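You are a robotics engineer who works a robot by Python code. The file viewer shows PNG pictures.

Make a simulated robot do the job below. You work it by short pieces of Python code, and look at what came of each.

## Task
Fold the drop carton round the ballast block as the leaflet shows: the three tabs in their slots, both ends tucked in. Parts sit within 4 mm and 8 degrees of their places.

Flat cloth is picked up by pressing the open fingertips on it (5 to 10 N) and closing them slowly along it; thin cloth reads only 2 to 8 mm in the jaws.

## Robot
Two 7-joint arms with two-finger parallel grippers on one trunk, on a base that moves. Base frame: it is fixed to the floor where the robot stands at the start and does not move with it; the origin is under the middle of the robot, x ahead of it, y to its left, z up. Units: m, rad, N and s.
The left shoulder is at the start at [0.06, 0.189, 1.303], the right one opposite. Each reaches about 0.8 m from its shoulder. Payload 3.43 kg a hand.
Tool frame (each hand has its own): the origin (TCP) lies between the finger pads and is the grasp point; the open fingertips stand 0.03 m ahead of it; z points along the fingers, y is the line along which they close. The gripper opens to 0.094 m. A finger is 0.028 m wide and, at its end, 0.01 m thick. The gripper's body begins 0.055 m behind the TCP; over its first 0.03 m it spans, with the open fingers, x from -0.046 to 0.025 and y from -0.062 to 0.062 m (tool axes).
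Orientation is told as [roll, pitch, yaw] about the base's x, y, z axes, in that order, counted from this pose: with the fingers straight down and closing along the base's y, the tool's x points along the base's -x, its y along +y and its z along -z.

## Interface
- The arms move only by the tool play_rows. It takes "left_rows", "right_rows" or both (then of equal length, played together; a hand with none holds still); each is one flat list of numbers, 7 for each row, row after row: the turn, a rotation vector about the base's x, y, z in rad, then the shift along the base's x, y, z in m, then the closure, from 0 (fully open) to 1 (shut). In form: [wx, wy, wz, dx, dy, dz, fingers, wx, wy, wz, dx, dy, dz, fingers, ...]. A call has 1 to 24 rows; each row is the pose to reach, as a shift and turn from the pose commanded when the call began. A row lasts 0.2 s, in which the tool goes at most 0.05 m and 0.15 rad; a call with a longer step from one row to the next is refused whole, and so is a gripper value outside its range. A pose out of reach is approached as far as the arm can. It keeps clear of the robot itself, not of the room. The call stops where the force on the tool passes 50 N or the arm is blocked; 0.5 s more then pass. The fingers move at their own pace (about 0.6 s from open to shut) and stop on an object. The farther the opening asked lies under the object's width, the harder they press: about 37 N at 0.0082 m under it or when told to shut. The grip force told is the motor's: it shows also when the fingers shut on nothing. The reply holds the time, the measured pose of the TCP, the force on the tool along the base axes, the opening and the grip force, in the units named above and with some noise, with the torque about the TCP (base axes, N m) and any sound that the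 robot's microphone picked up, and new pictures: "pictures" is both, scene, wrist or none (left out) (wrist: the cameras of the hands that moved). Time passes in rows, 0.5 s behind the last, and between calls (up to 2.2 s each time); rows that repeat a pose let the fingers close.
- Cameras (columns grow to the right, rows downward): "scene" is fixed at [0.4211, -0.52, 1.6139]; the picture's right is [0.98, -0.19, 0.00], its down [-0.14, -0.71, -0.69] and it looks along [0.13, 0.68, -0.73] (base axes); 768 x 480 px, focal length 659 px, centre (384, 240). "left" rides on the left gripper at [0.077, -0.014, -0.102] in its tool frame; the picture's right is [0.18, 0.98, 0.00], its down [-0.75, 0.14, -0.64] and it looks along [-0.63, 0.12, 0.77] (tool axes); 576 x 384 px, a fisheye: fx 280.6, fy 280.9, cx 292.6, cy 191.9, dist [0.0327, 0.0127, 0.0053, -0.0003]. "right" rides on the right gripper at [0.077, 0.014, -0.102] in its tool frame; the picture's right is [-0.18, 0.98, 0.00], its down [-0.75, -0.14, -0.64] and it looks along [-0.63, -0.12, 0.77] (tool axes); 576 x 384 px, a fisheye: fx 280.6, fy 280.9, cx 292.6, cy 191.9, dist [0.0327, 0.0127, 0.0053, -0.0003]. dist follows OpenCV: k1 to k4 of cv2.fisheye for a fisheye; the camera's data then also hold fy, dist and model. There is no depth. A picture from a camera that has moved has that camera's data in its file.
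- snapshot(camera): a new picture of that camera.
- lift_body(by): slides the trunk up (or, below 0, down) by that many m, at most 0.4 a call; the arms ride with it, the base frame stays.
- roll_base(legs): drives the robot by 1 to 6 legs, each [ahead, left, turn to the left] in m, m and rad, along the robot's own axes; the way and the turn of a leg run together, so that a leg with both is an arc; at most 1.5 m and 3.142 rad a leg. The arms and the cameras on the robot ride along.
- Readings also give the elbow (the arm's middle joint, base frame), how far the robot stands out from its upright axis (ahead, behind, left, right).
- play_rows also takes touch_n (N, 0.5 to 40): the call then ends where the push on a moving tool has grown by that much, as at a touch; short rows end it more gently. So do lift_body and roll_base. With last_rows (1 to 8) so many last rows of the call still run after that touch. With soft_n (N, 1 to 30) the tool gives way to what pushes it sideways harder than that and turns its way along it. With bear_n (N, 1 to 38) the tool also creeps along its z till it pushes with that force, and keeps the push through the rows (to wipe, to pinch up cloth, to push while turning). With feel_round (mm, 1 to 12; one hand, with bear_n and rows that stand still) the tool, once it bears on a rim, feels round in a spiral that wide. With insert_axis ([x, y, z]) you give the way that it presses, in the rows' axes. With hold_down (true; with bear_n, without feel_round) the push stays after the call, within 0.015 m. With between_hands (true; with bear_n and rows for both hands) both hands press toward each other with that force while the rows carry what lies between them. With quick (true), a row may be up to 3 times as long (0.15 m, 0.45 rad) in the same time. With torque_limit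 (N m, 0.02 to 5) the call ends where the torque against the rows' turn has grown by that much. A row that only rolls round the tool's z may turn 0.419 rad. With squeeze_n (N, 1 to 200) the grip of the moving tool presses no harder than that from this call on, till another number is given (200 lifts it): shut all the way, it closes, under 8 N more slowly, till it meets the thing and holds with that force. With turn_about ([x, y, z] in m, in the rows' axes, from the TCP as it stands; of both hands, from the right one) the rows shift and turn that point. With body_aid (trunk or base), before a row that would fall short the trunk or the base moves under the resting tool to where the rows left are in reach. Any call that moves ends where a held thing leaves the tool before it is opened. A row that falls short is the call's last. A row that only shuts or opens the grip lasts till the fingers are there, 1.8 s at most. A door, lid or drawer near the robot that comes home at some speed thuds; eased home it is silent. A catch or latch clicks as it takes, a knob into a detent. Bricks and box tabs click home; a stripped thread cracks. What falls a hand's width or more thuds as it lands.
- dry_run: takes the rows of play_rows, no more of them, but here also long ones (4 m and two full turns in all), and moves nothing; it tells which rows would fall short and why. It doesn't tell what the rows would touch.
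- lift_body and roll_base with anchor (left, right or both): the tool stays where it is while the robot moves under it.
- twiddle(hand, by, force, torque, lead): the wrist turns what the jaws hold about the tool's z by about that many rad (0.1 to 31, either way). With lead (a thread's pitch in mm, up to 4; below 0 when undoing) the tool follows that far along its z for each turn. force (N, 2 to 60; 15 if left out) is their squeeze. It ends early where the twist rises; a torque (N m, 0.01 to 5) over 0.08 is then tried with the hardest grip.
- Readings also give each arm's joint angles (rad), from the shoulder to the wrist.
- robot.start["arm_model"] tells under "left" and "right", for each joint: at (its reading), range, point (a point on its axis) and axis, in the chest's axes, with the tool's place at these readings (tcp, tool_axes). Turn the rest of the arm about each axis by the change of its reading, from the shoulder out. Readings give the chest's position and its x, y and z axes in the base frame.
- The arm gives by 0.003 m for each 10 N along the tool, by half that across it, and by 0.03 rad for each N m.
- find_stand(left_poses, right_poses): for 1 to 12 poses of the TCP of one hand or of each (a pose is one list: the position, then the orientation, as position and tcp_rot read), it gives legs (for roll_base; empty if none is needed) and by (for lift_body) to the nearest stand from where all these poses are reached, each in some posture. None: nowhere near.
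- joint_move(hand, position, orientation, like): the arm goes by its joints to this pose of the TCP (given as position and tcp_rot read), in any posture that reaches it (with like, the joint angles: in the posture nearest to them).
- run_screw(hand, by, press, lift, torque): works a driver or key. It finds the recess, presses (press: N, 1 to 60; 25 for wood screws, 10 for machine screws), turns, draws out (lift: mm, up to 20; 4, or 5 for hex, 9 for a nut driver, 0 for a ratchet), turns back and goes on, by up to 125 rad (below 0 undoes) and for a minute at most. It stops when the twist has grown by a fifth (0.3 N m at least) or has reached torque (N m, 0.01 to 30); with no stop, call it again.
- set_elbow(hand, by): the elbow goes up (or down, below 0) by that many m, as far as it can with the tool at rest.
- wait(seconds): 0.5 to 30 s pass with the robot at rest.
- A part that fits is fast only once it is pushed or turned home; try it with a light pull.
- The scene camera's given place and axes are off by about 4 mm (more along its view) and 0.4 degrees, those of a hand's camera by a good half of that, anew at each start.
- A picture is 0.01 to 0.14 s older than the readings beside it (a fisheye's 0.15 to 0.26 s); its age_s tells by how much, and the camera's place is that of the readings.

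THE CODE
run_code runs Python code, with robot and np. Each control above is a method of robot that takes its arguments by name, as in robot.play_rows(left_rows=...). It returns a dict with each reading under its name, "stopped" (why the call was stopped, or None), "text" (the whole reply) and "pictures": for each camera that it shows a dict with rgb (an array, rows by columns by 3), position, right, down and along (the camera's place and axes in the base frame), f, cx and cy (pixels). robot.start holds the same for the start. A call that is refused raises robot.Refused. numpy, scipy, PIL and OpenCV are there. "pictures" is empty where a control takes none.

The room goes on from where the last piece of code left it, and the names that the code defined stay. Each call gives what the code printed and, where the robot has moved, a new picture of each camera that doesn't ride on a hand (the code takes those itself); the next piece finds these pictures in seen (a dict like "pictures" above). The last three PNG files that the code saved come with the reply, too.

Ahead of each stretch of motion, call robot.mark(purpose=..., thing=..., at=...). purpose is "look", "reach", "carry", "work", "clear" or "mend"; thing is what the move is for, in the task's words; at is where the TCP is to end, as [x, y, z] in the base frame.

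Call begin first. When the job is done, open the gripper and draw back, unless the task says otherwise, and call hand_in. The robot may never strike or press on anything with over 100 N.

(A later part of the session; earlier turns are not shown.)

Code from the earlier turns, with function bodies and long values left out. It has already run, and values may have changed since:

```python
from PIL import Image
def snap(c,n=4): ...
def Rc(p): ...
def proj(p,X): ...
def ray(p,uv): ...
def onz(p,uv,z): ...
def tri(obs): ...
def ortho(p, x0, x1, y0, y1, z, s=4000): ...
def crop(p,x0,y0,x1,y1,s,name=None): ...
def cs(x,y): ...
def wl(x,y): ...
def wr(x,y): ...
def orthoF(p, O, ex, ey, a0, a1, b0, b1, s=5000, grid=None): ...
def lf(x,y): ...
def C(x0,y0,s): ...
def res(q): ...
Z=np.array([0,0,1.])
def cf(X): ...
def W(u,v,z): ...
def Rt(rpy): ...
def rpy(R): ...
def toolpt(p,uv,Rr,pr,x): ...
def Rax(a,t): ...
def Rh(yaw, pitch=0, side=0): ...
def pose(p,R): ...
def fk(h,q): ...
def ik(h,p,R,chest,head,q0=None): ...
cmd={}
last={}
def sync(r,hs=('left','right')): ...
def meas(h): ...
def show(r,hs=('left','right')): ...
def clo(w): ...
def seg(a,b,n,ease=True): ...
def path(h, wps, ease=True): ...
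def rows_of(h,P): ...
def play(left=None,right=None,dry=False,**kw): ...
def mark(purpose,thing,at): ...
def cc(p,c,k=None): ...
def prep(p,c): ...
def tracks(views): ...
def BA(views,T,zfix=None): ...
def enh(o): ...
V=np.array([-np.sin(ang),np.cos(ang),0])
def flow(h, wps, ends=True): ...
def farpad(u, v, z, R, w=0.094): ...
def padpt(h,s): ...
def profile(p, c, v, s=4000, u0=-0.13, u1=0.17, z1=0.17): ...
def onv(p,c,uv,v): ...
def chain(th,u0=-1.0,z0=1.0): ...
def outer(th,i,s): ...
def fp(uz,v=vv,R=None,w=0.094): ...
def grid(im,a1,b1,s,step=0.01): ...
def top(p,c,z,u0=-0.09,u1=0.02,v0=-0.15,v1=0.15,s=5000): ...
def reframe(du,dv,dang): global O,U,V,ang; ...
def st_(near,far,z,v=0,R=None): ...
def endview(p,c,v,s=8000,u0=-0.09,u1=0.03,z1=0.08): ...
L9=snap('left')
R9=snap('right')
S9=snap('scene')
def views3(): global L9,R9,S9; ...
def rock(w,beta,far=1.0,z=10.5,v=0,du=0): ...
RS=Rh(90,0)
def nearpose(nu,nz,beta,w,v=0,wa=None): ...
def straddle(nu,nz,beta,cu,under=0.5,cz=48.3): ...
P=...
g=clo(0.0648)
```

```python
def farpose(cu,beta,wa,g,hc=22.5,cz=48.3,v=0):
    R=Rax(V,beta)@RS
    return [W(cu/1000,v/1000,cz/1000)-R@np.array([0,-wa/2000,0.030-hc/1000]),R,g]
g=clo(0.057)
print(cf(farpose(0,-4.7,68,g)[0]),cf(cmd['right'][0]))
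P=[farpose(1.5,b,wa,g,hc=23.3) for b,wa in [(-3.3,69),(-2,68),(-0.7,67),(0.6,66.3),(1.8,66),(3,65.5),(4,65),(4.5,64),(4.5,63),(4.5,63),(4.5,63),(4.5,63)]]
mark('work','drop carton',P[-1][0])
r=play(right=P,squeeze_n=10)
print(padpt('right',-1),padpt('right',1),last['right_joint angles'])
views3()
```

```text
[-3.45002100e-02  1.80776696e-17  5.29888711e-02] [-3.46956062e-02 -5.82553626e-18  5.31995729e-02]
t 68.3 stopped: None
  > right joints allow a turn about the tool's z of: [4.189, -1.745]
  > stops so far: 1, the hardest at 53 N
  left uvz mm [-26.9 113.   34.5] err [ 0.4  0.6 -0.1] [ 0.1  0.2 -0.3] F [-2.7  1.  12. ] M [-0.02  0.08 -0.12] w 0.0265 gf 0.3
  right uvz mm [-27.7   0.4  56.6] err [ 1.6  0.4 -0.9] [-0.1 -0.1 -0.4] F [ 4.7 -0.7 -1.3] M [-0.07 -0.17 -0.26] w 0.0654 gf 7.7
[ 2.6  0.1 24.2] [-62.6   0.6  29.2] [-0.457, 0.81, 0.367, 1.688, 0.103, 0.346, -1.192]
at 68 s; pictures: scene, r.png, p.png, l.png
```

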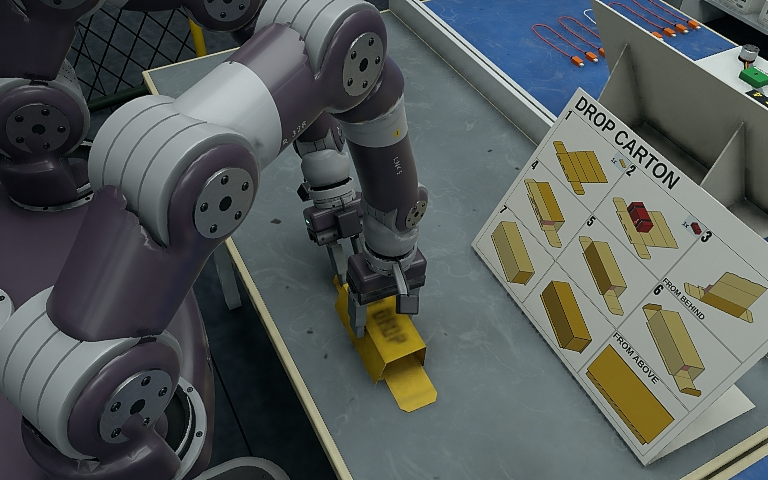

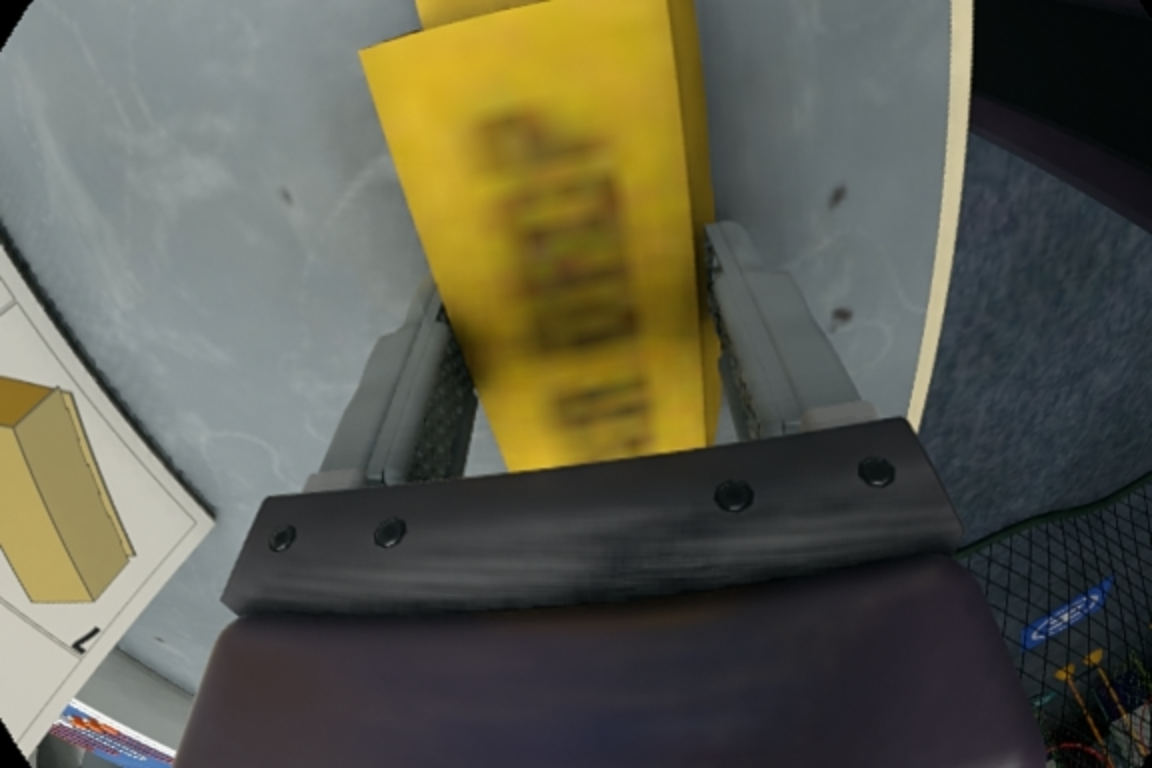

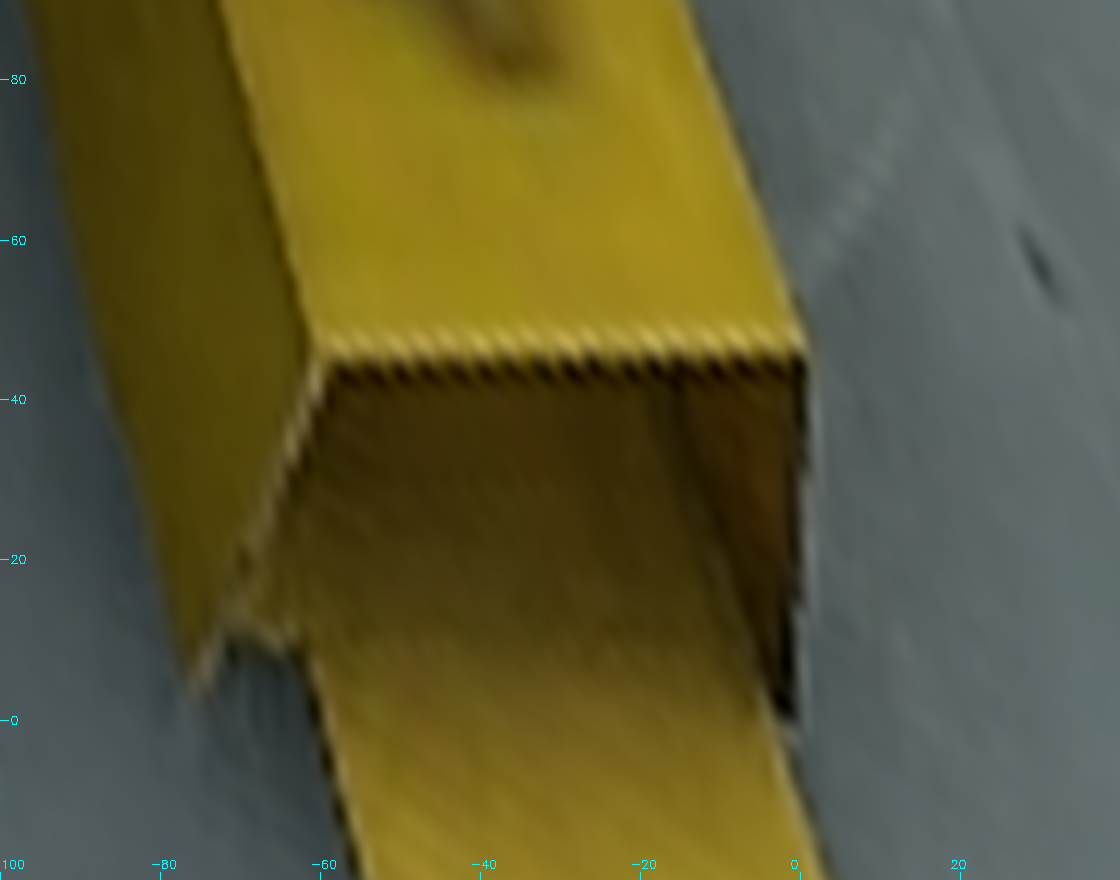

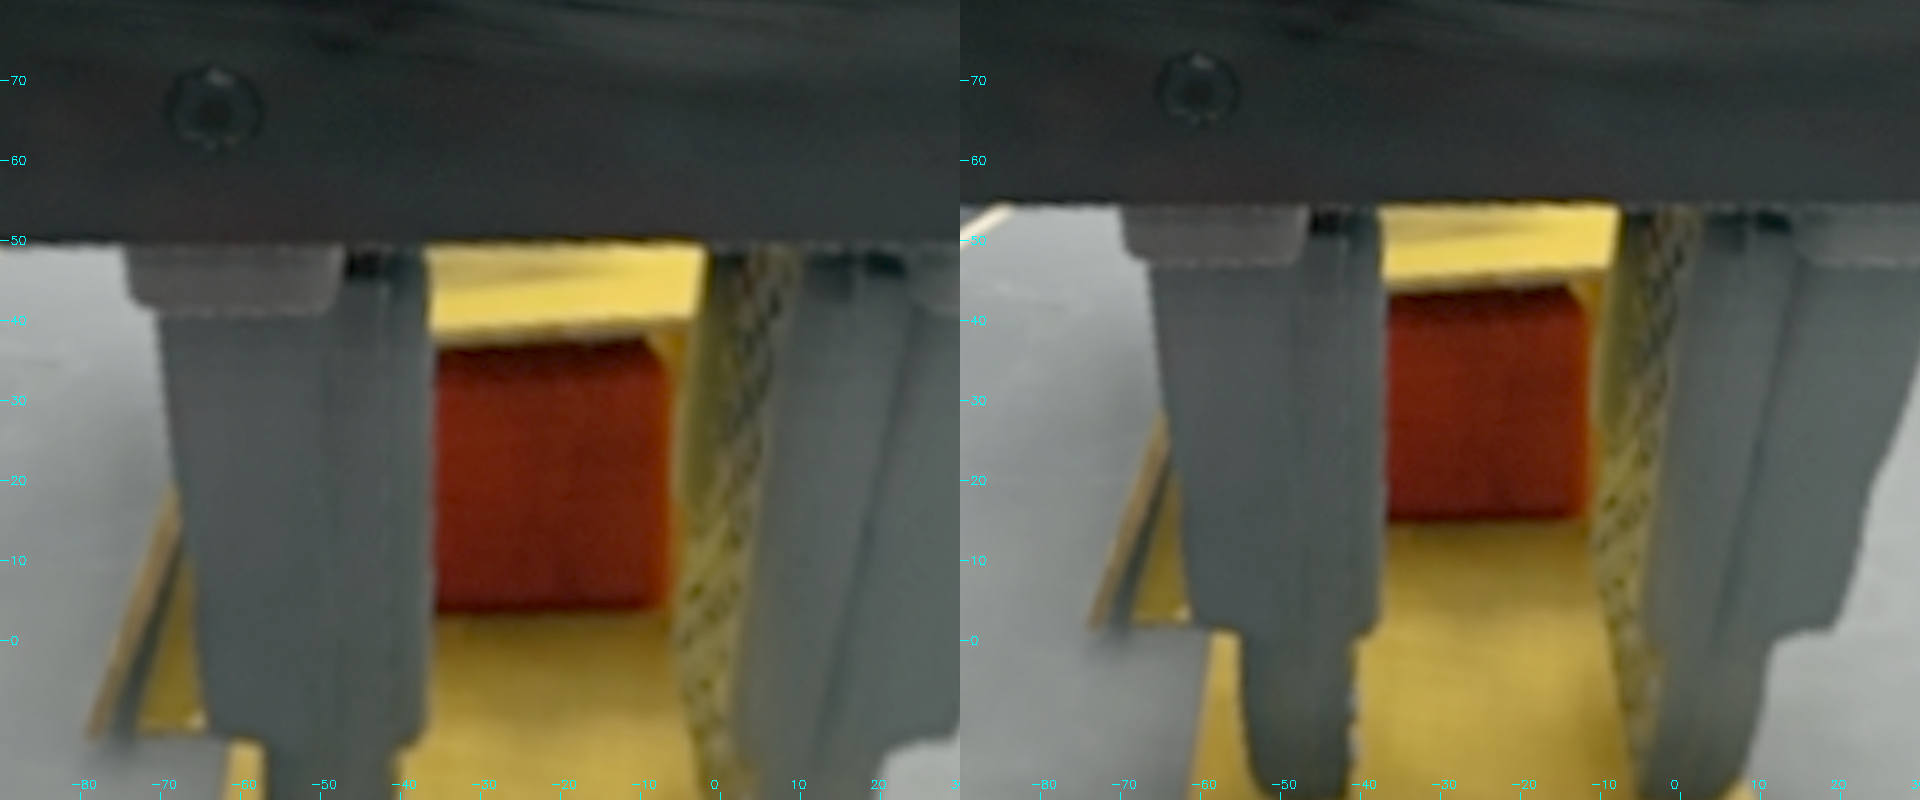

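```python
Image.fromarray(np.vstack([top(S9,'scene',0.002),top(R9,'right',0.002),top(L9,'left',0.002)])).save('o.png')
Image.fromarray(top(R9,'right',0.047,-0.09,0.02,-0.09,0.07,8000)).save('o2.png')
```

```text
at 68 s; pictures: o.png, o2.png
```

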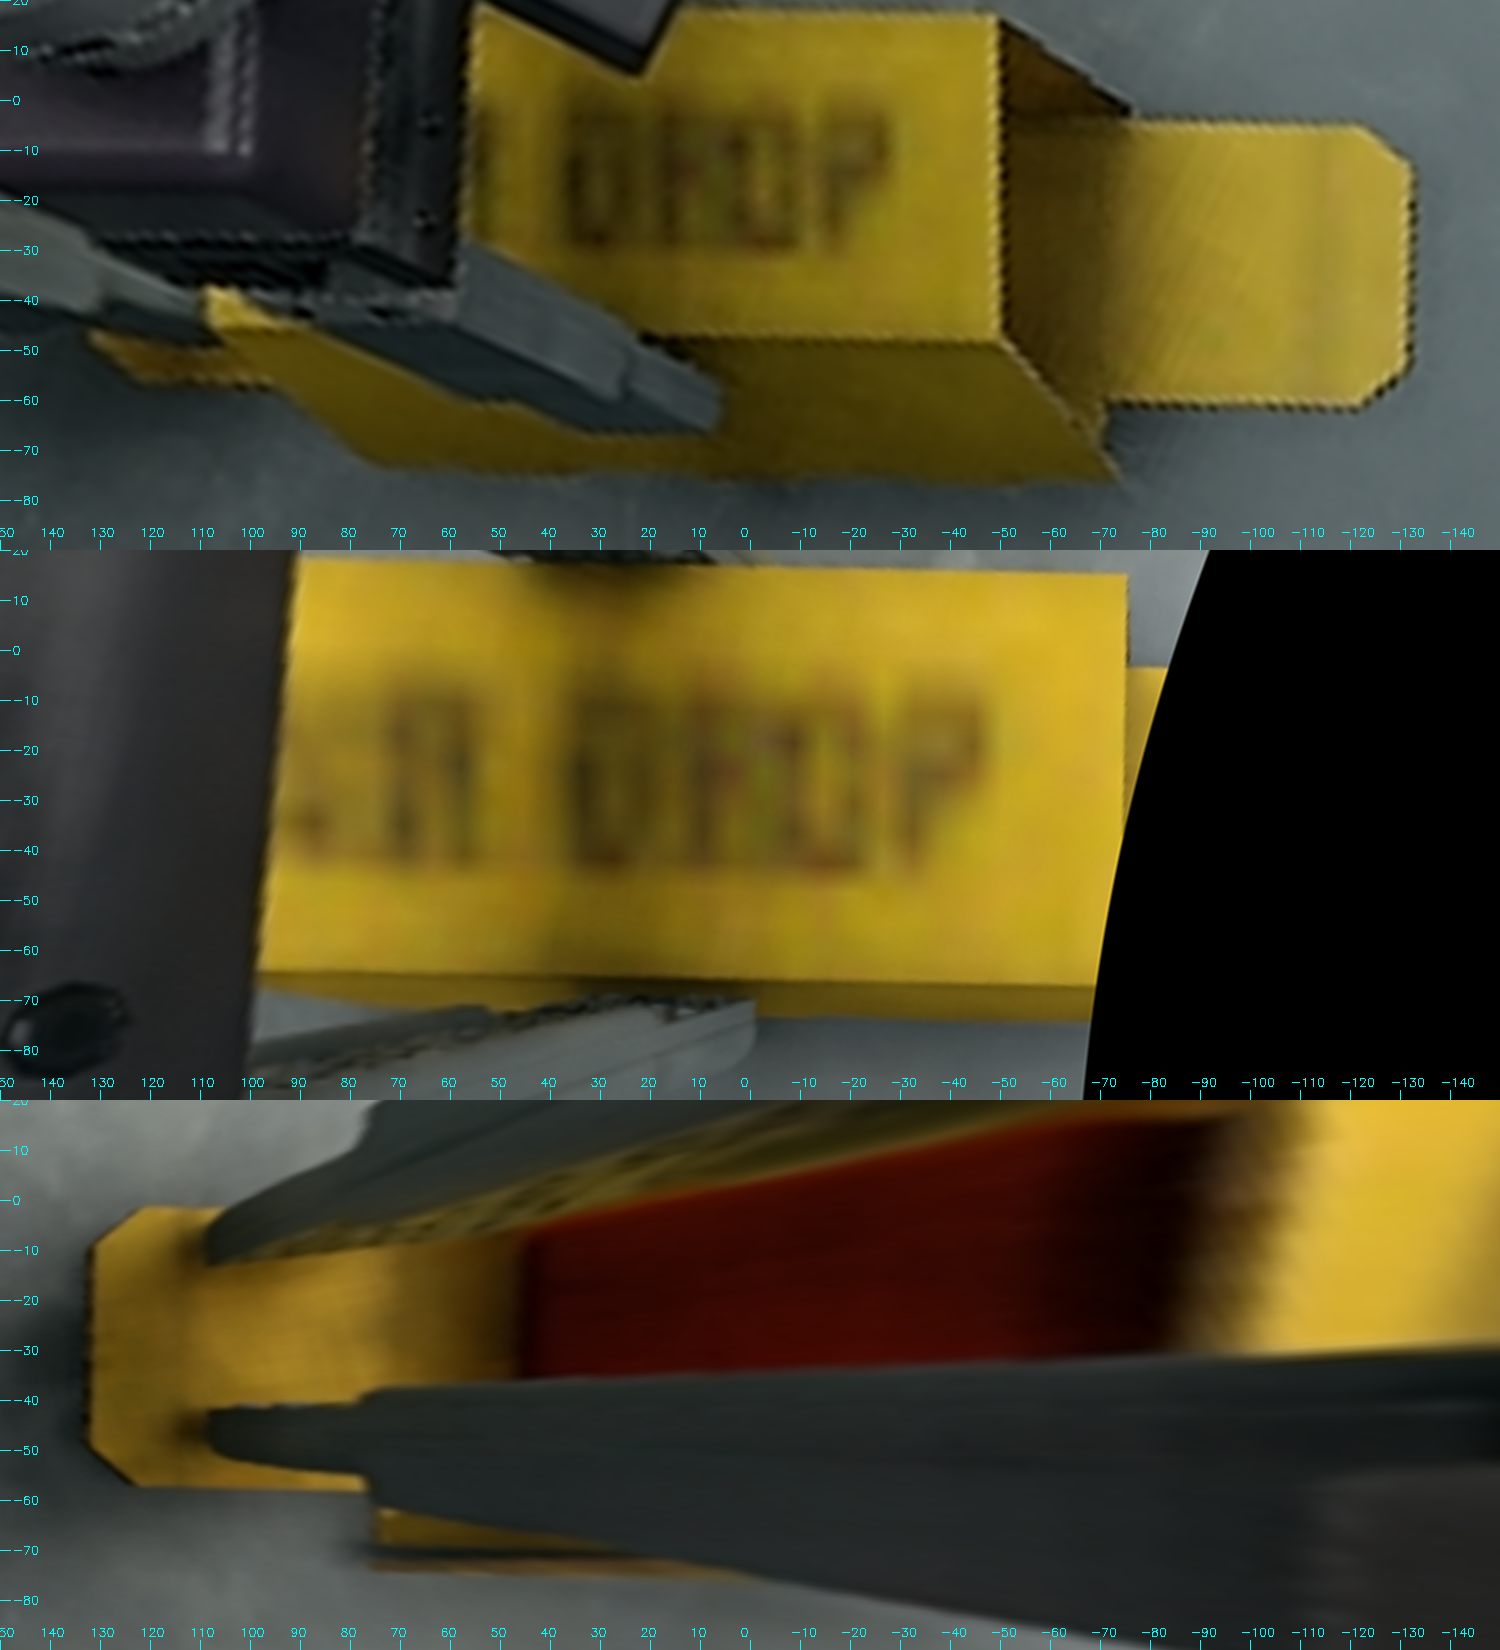

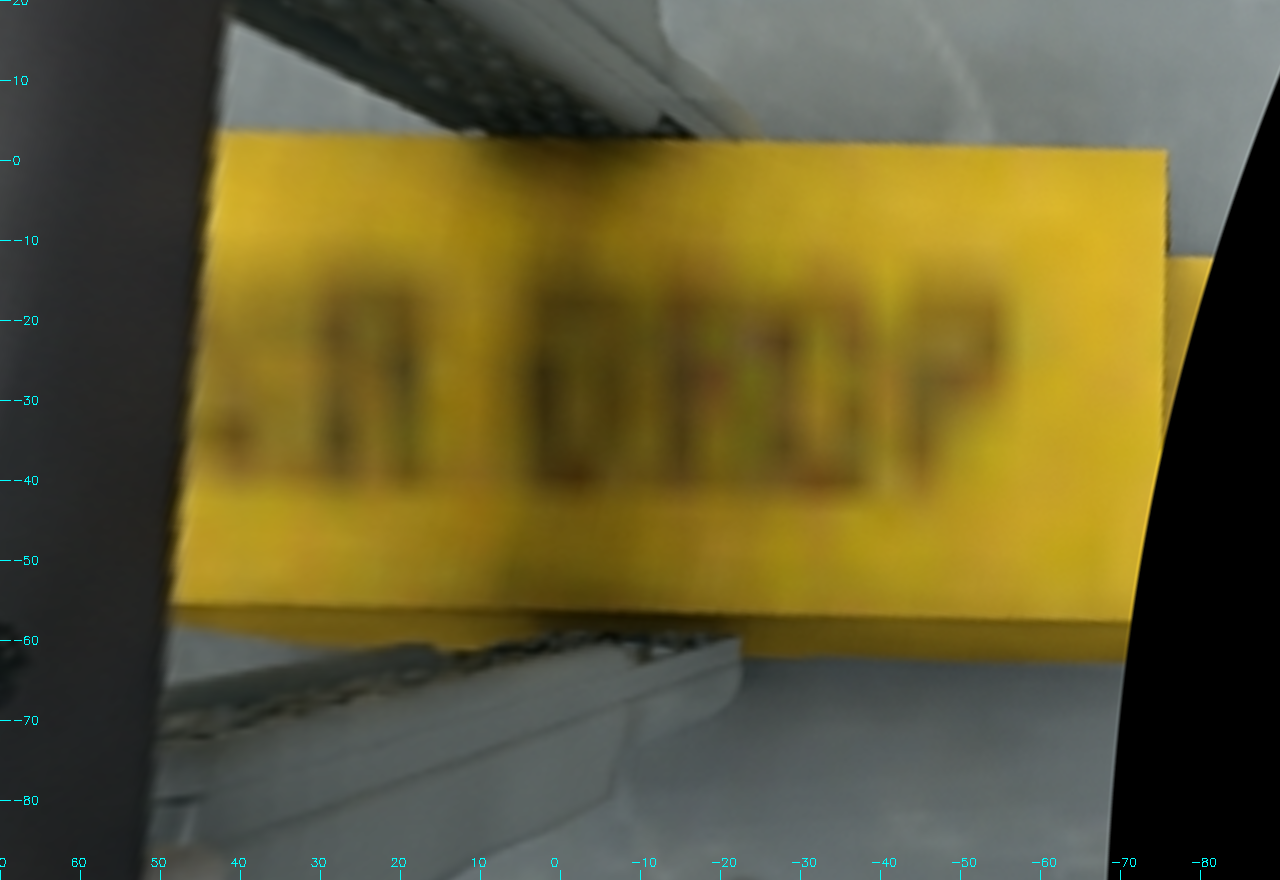

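```python
reframe(-0.0017,0,-0.95);RS=Rh(90,0)
sync(last,['right']);g=clo(0.052)
def rock2(w,beta,far=2.5,z=24.6,g=g,dz=0):
    p,R,_=st_(far-w,far,z,0.3);c=W(0,0,0);Q=Rax(V,beta)
    return [c+Q@(p-c)+dz/1000*Z,Q@R,g]
print(cf(rock2(65.4,4.4)[0]),cf(cmd['right'][0]))
P=[rock2(w,b) for w,b in [(64.5,4.4),(63.5,4.4),(63.2,4.5),(63.2,5.3),(63,6.5),(62.8,7.8),(62.3,9),(61.5,10),(61,10.3),(61,10.3),(61,10.3)]]
mark('work','drop carton',P[-1][0])
r=play(right=P,squeeze_n=28)
print(padpt('right',-1),padpt('right',1),last['right_joint angles'])
views3()
```

```text
[-0.02592213  0.0003      0.05675599] [-2.60340742e-02 -3.18201534e-05  5.66000000e-02]
t 70.6 stopped: None
  > right joints allow a turn about the tool's z of: [4.189, -1.745]
  > stops so far: 1, the hardest at 53 N
  left uvz mm [-27.4 112.4  34.5] err [ 0.   0.5 -0.1] [ 0.2  0.2 -0.3] F [-1.   1.  12.2] M [-0.04  0.06 -0.03] w 0.0265 gf 0.0
  right uvz mm [-19.8   0.1  60. ] err [-2.  -0.2  1.3] [ 0.2  0.1 -0.2] F [ 1.9 -4.5  1.7] M [ 0.08 -0.11 -0.3 ] w 0.0603 gf 24.9
[ 4.4  0.2 25. ] [-54.9   0.3  36. ] [-0.422, 0.873, 0.319, 1.595, 0.164, 0.52, -1.267]
at 71 s; pictures: scene, r.png, p.png, l.png
```

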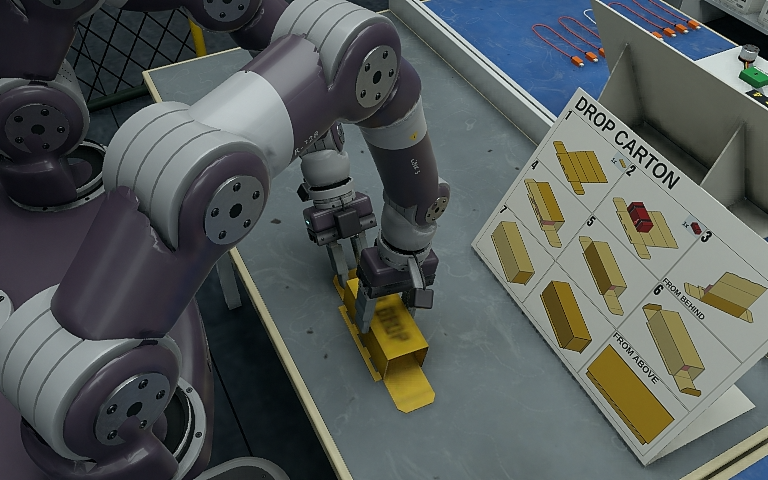

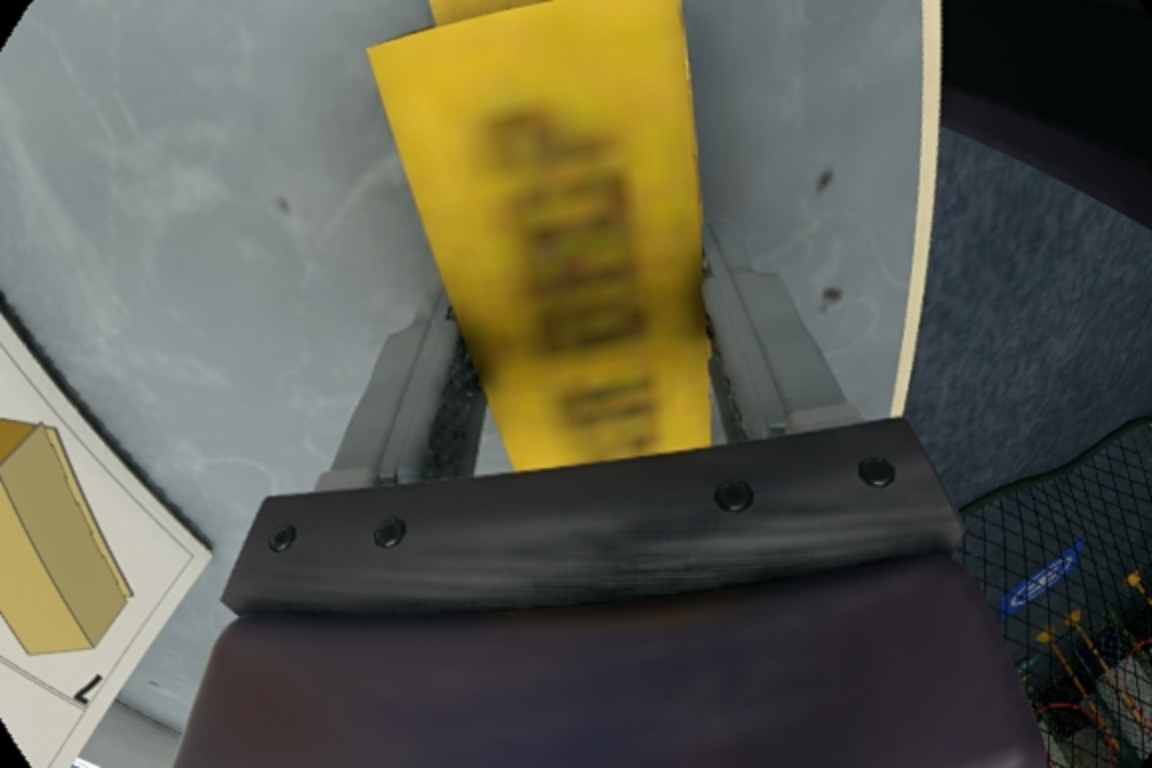

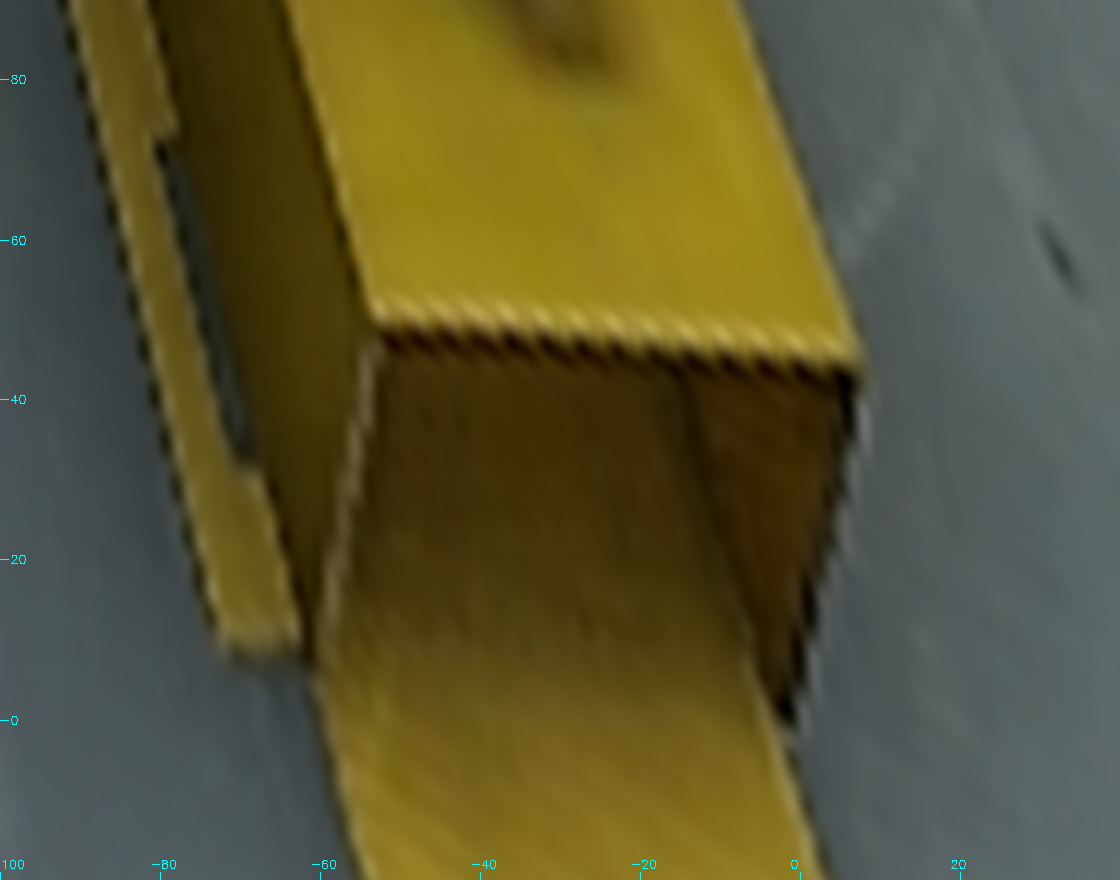

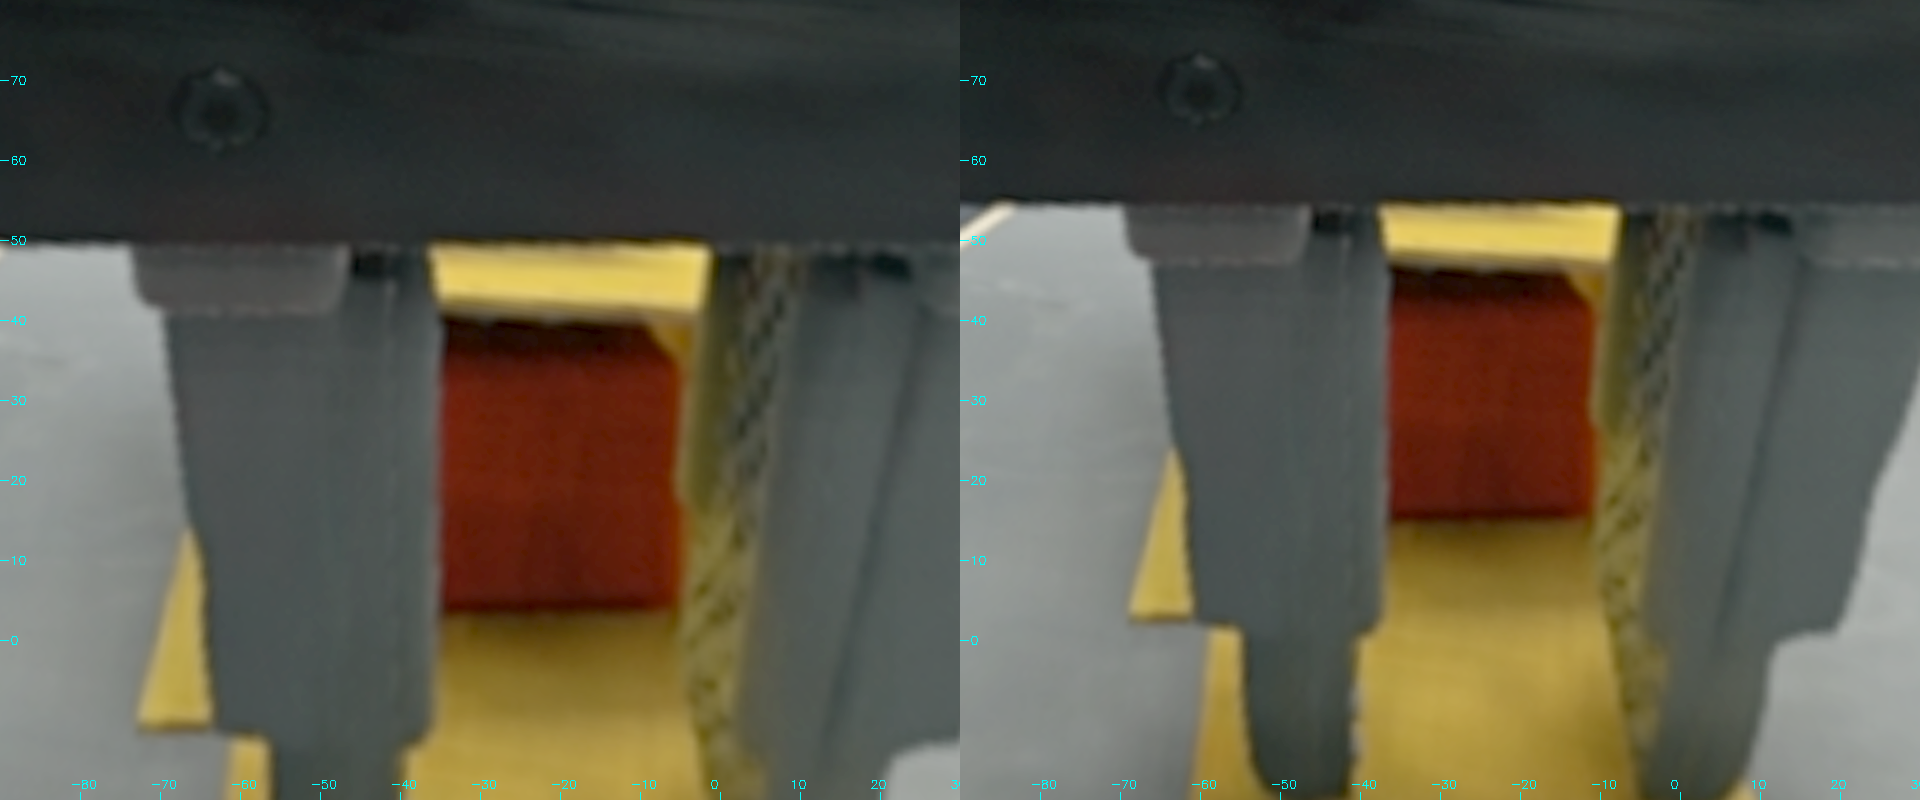

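```python
sync(last,['right'])
def about(h,c,degs,g=None):
    p,R,g0=cmd[h];return [[c+Rax(V,d)@(p-c),Rax(V,d)@R,g0 if g is None else g] for d in degs]
c1=W(-0.0008,0,0)
P=about('right',c1,[-0.8,-1.8,-2.8,-3.8,-4.7,-5.5,-6,-6,-6])
mark('work','tabs',P[-1][0])
r=play(right=P)
print(padpt('right',-1),padpt('right',1),last['right_joint angles'])
views3()
crop(S9,335,290,445,420,10,'r.png')
```

```text
t 72.5 stopped: None
  > right joints allow a turn about the tool's z of: [4.189, -1.745]
  > stops so far: 1, the hardest at 53 N
  left uvz mm [-27.4 112.4  34.7] err [0.  0.5 0.1] [ 0.1  0.1 -0.1] F [-3.6  2.  13.3] M [ 0.01  0.05 -0.05] w 0.0263 gf 0.1
  right uvz mm [-25.7   1.4  60.3] err [0.3 1.3 2.6] [-0.3  1.4 -0.3] F [ 5.1 -3.8  3.4] M [-0.08  0.47 -0.49] w 0.0605 gf 25.5
[ 1.4  1.2 27.4] [-58.8   1.6  33.5] [-0.449, 0.824, 0.356, 1.663, 0.117, 0.391, -1.199]
at 73 s; pictures: scene, p.png, l.png, r.png
```

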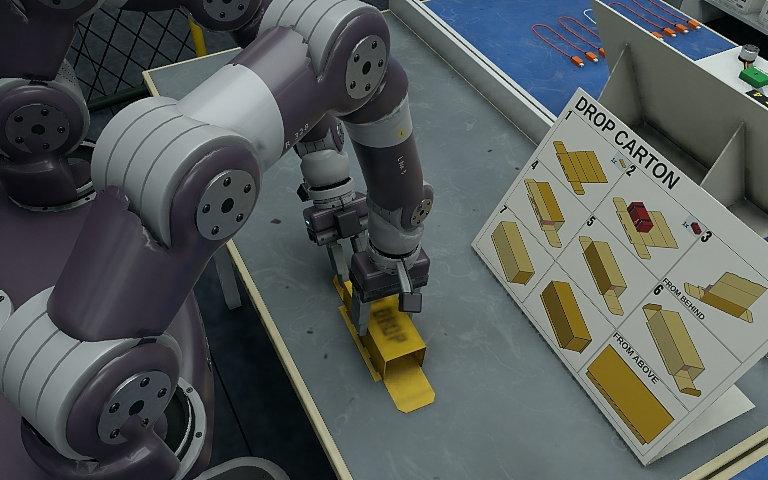

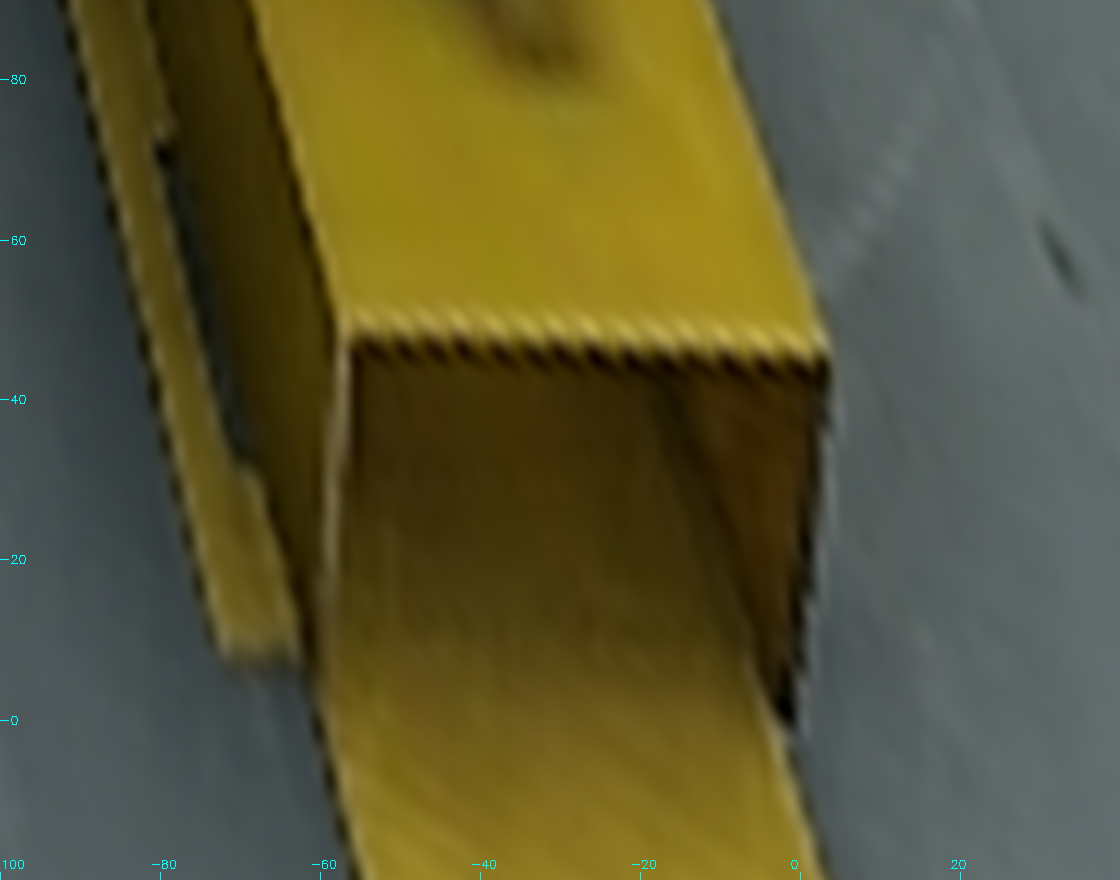

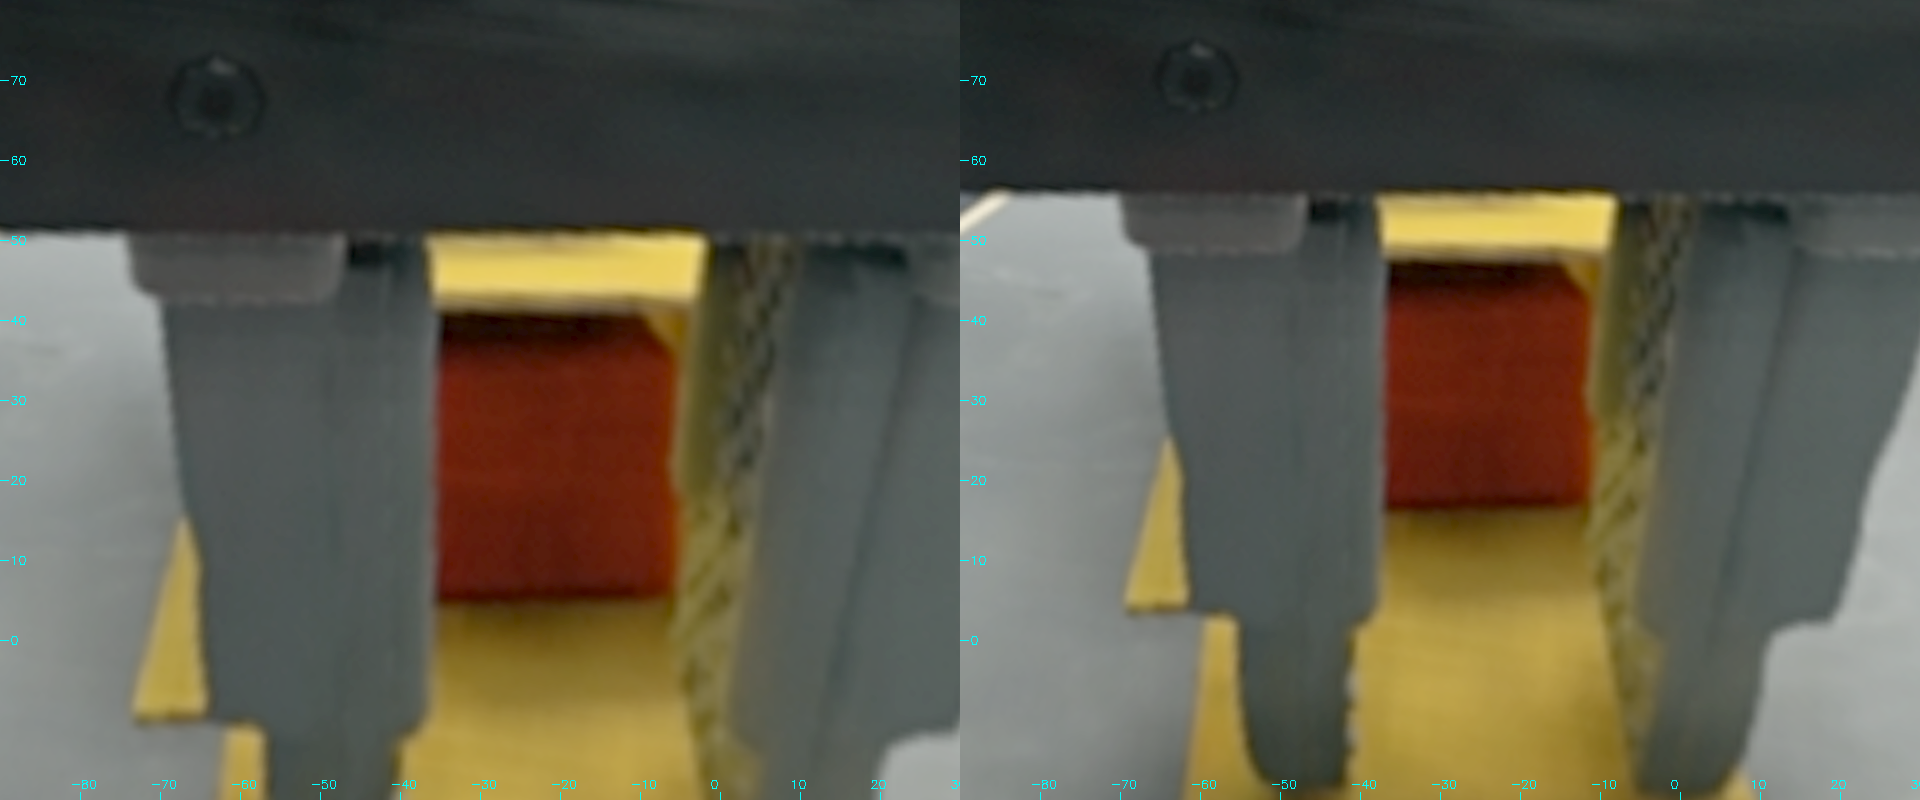

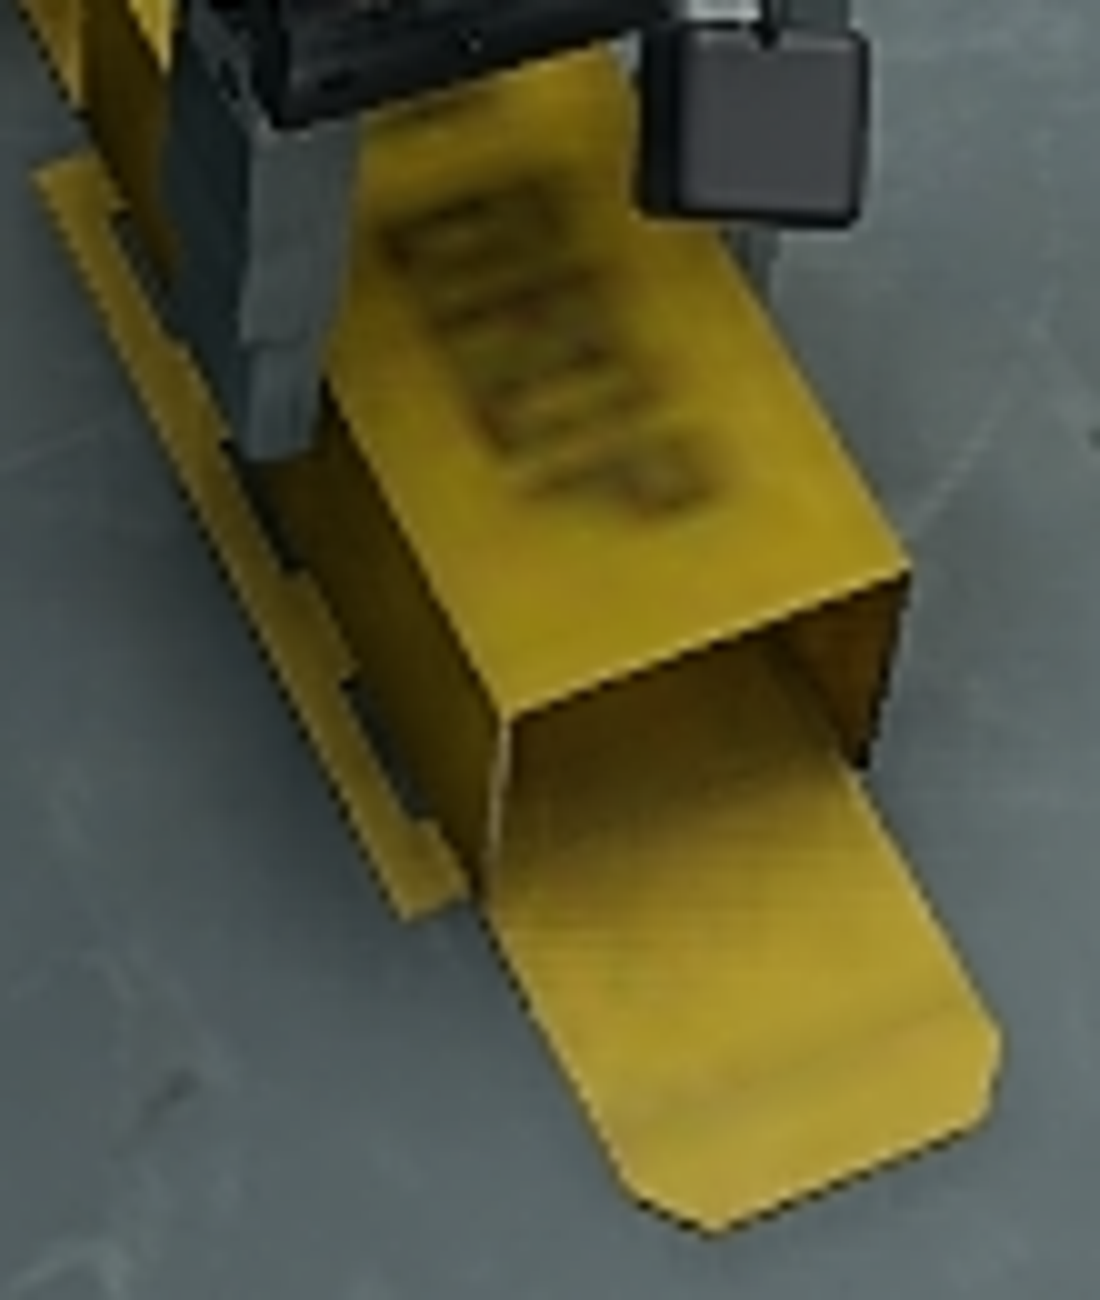

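```python
P=about('right',c1,[0,-0.3,-0.6,-1,-1.4,-1.8,-2.2,-2.5,-2.5,-2.5])
for p,dz in zip(P,[0,0.3,0.8,1.5,2.2,3,3.8,4.5,4.5,4.5]): p[0]=p[0]-dz/1000*Z
mark('work','tabs',P[-1][0])
r=play(right=P,squeeze_n=2.5)
print(padpt('right',-1),padpt('right',1),last['right_joint angles'])
views3()
crop(S9,335,290,445,420,10,'r.png')
```

```text
t 74.6 stopped: None
  > right joints allow a turn about the tool's z of: [4.014, -1.745]
  > heard: click, click, click
  > stops so far: 1, the hardest at 53 N
  left uvz mm [-27.3 112.5  34.5] err [ 0.1  0.6 -0.1] [-0.   0.2 -0.1] F [-2.4  0.9 13.1] M [-0.    0.11 -0.04] w 0.0267 gf 0.7
  right uvz mm [-27.6   3.1  52.9] err [0.8 2.9 0.9] [-0.1  0.1  0.3] F [ 2.6 -2.1  4.3] M [-0.01 -0.02 -0.11] w 0.0626 gf 4.3
[ 2.6  3.2 21.8] [-60.   3.  24.] [-0.469, 0.805, 0.387, 1.703, 0.059, 0.278, -1.131]
at 75 s; pictures: scene, p.png, l.png, r.png
```

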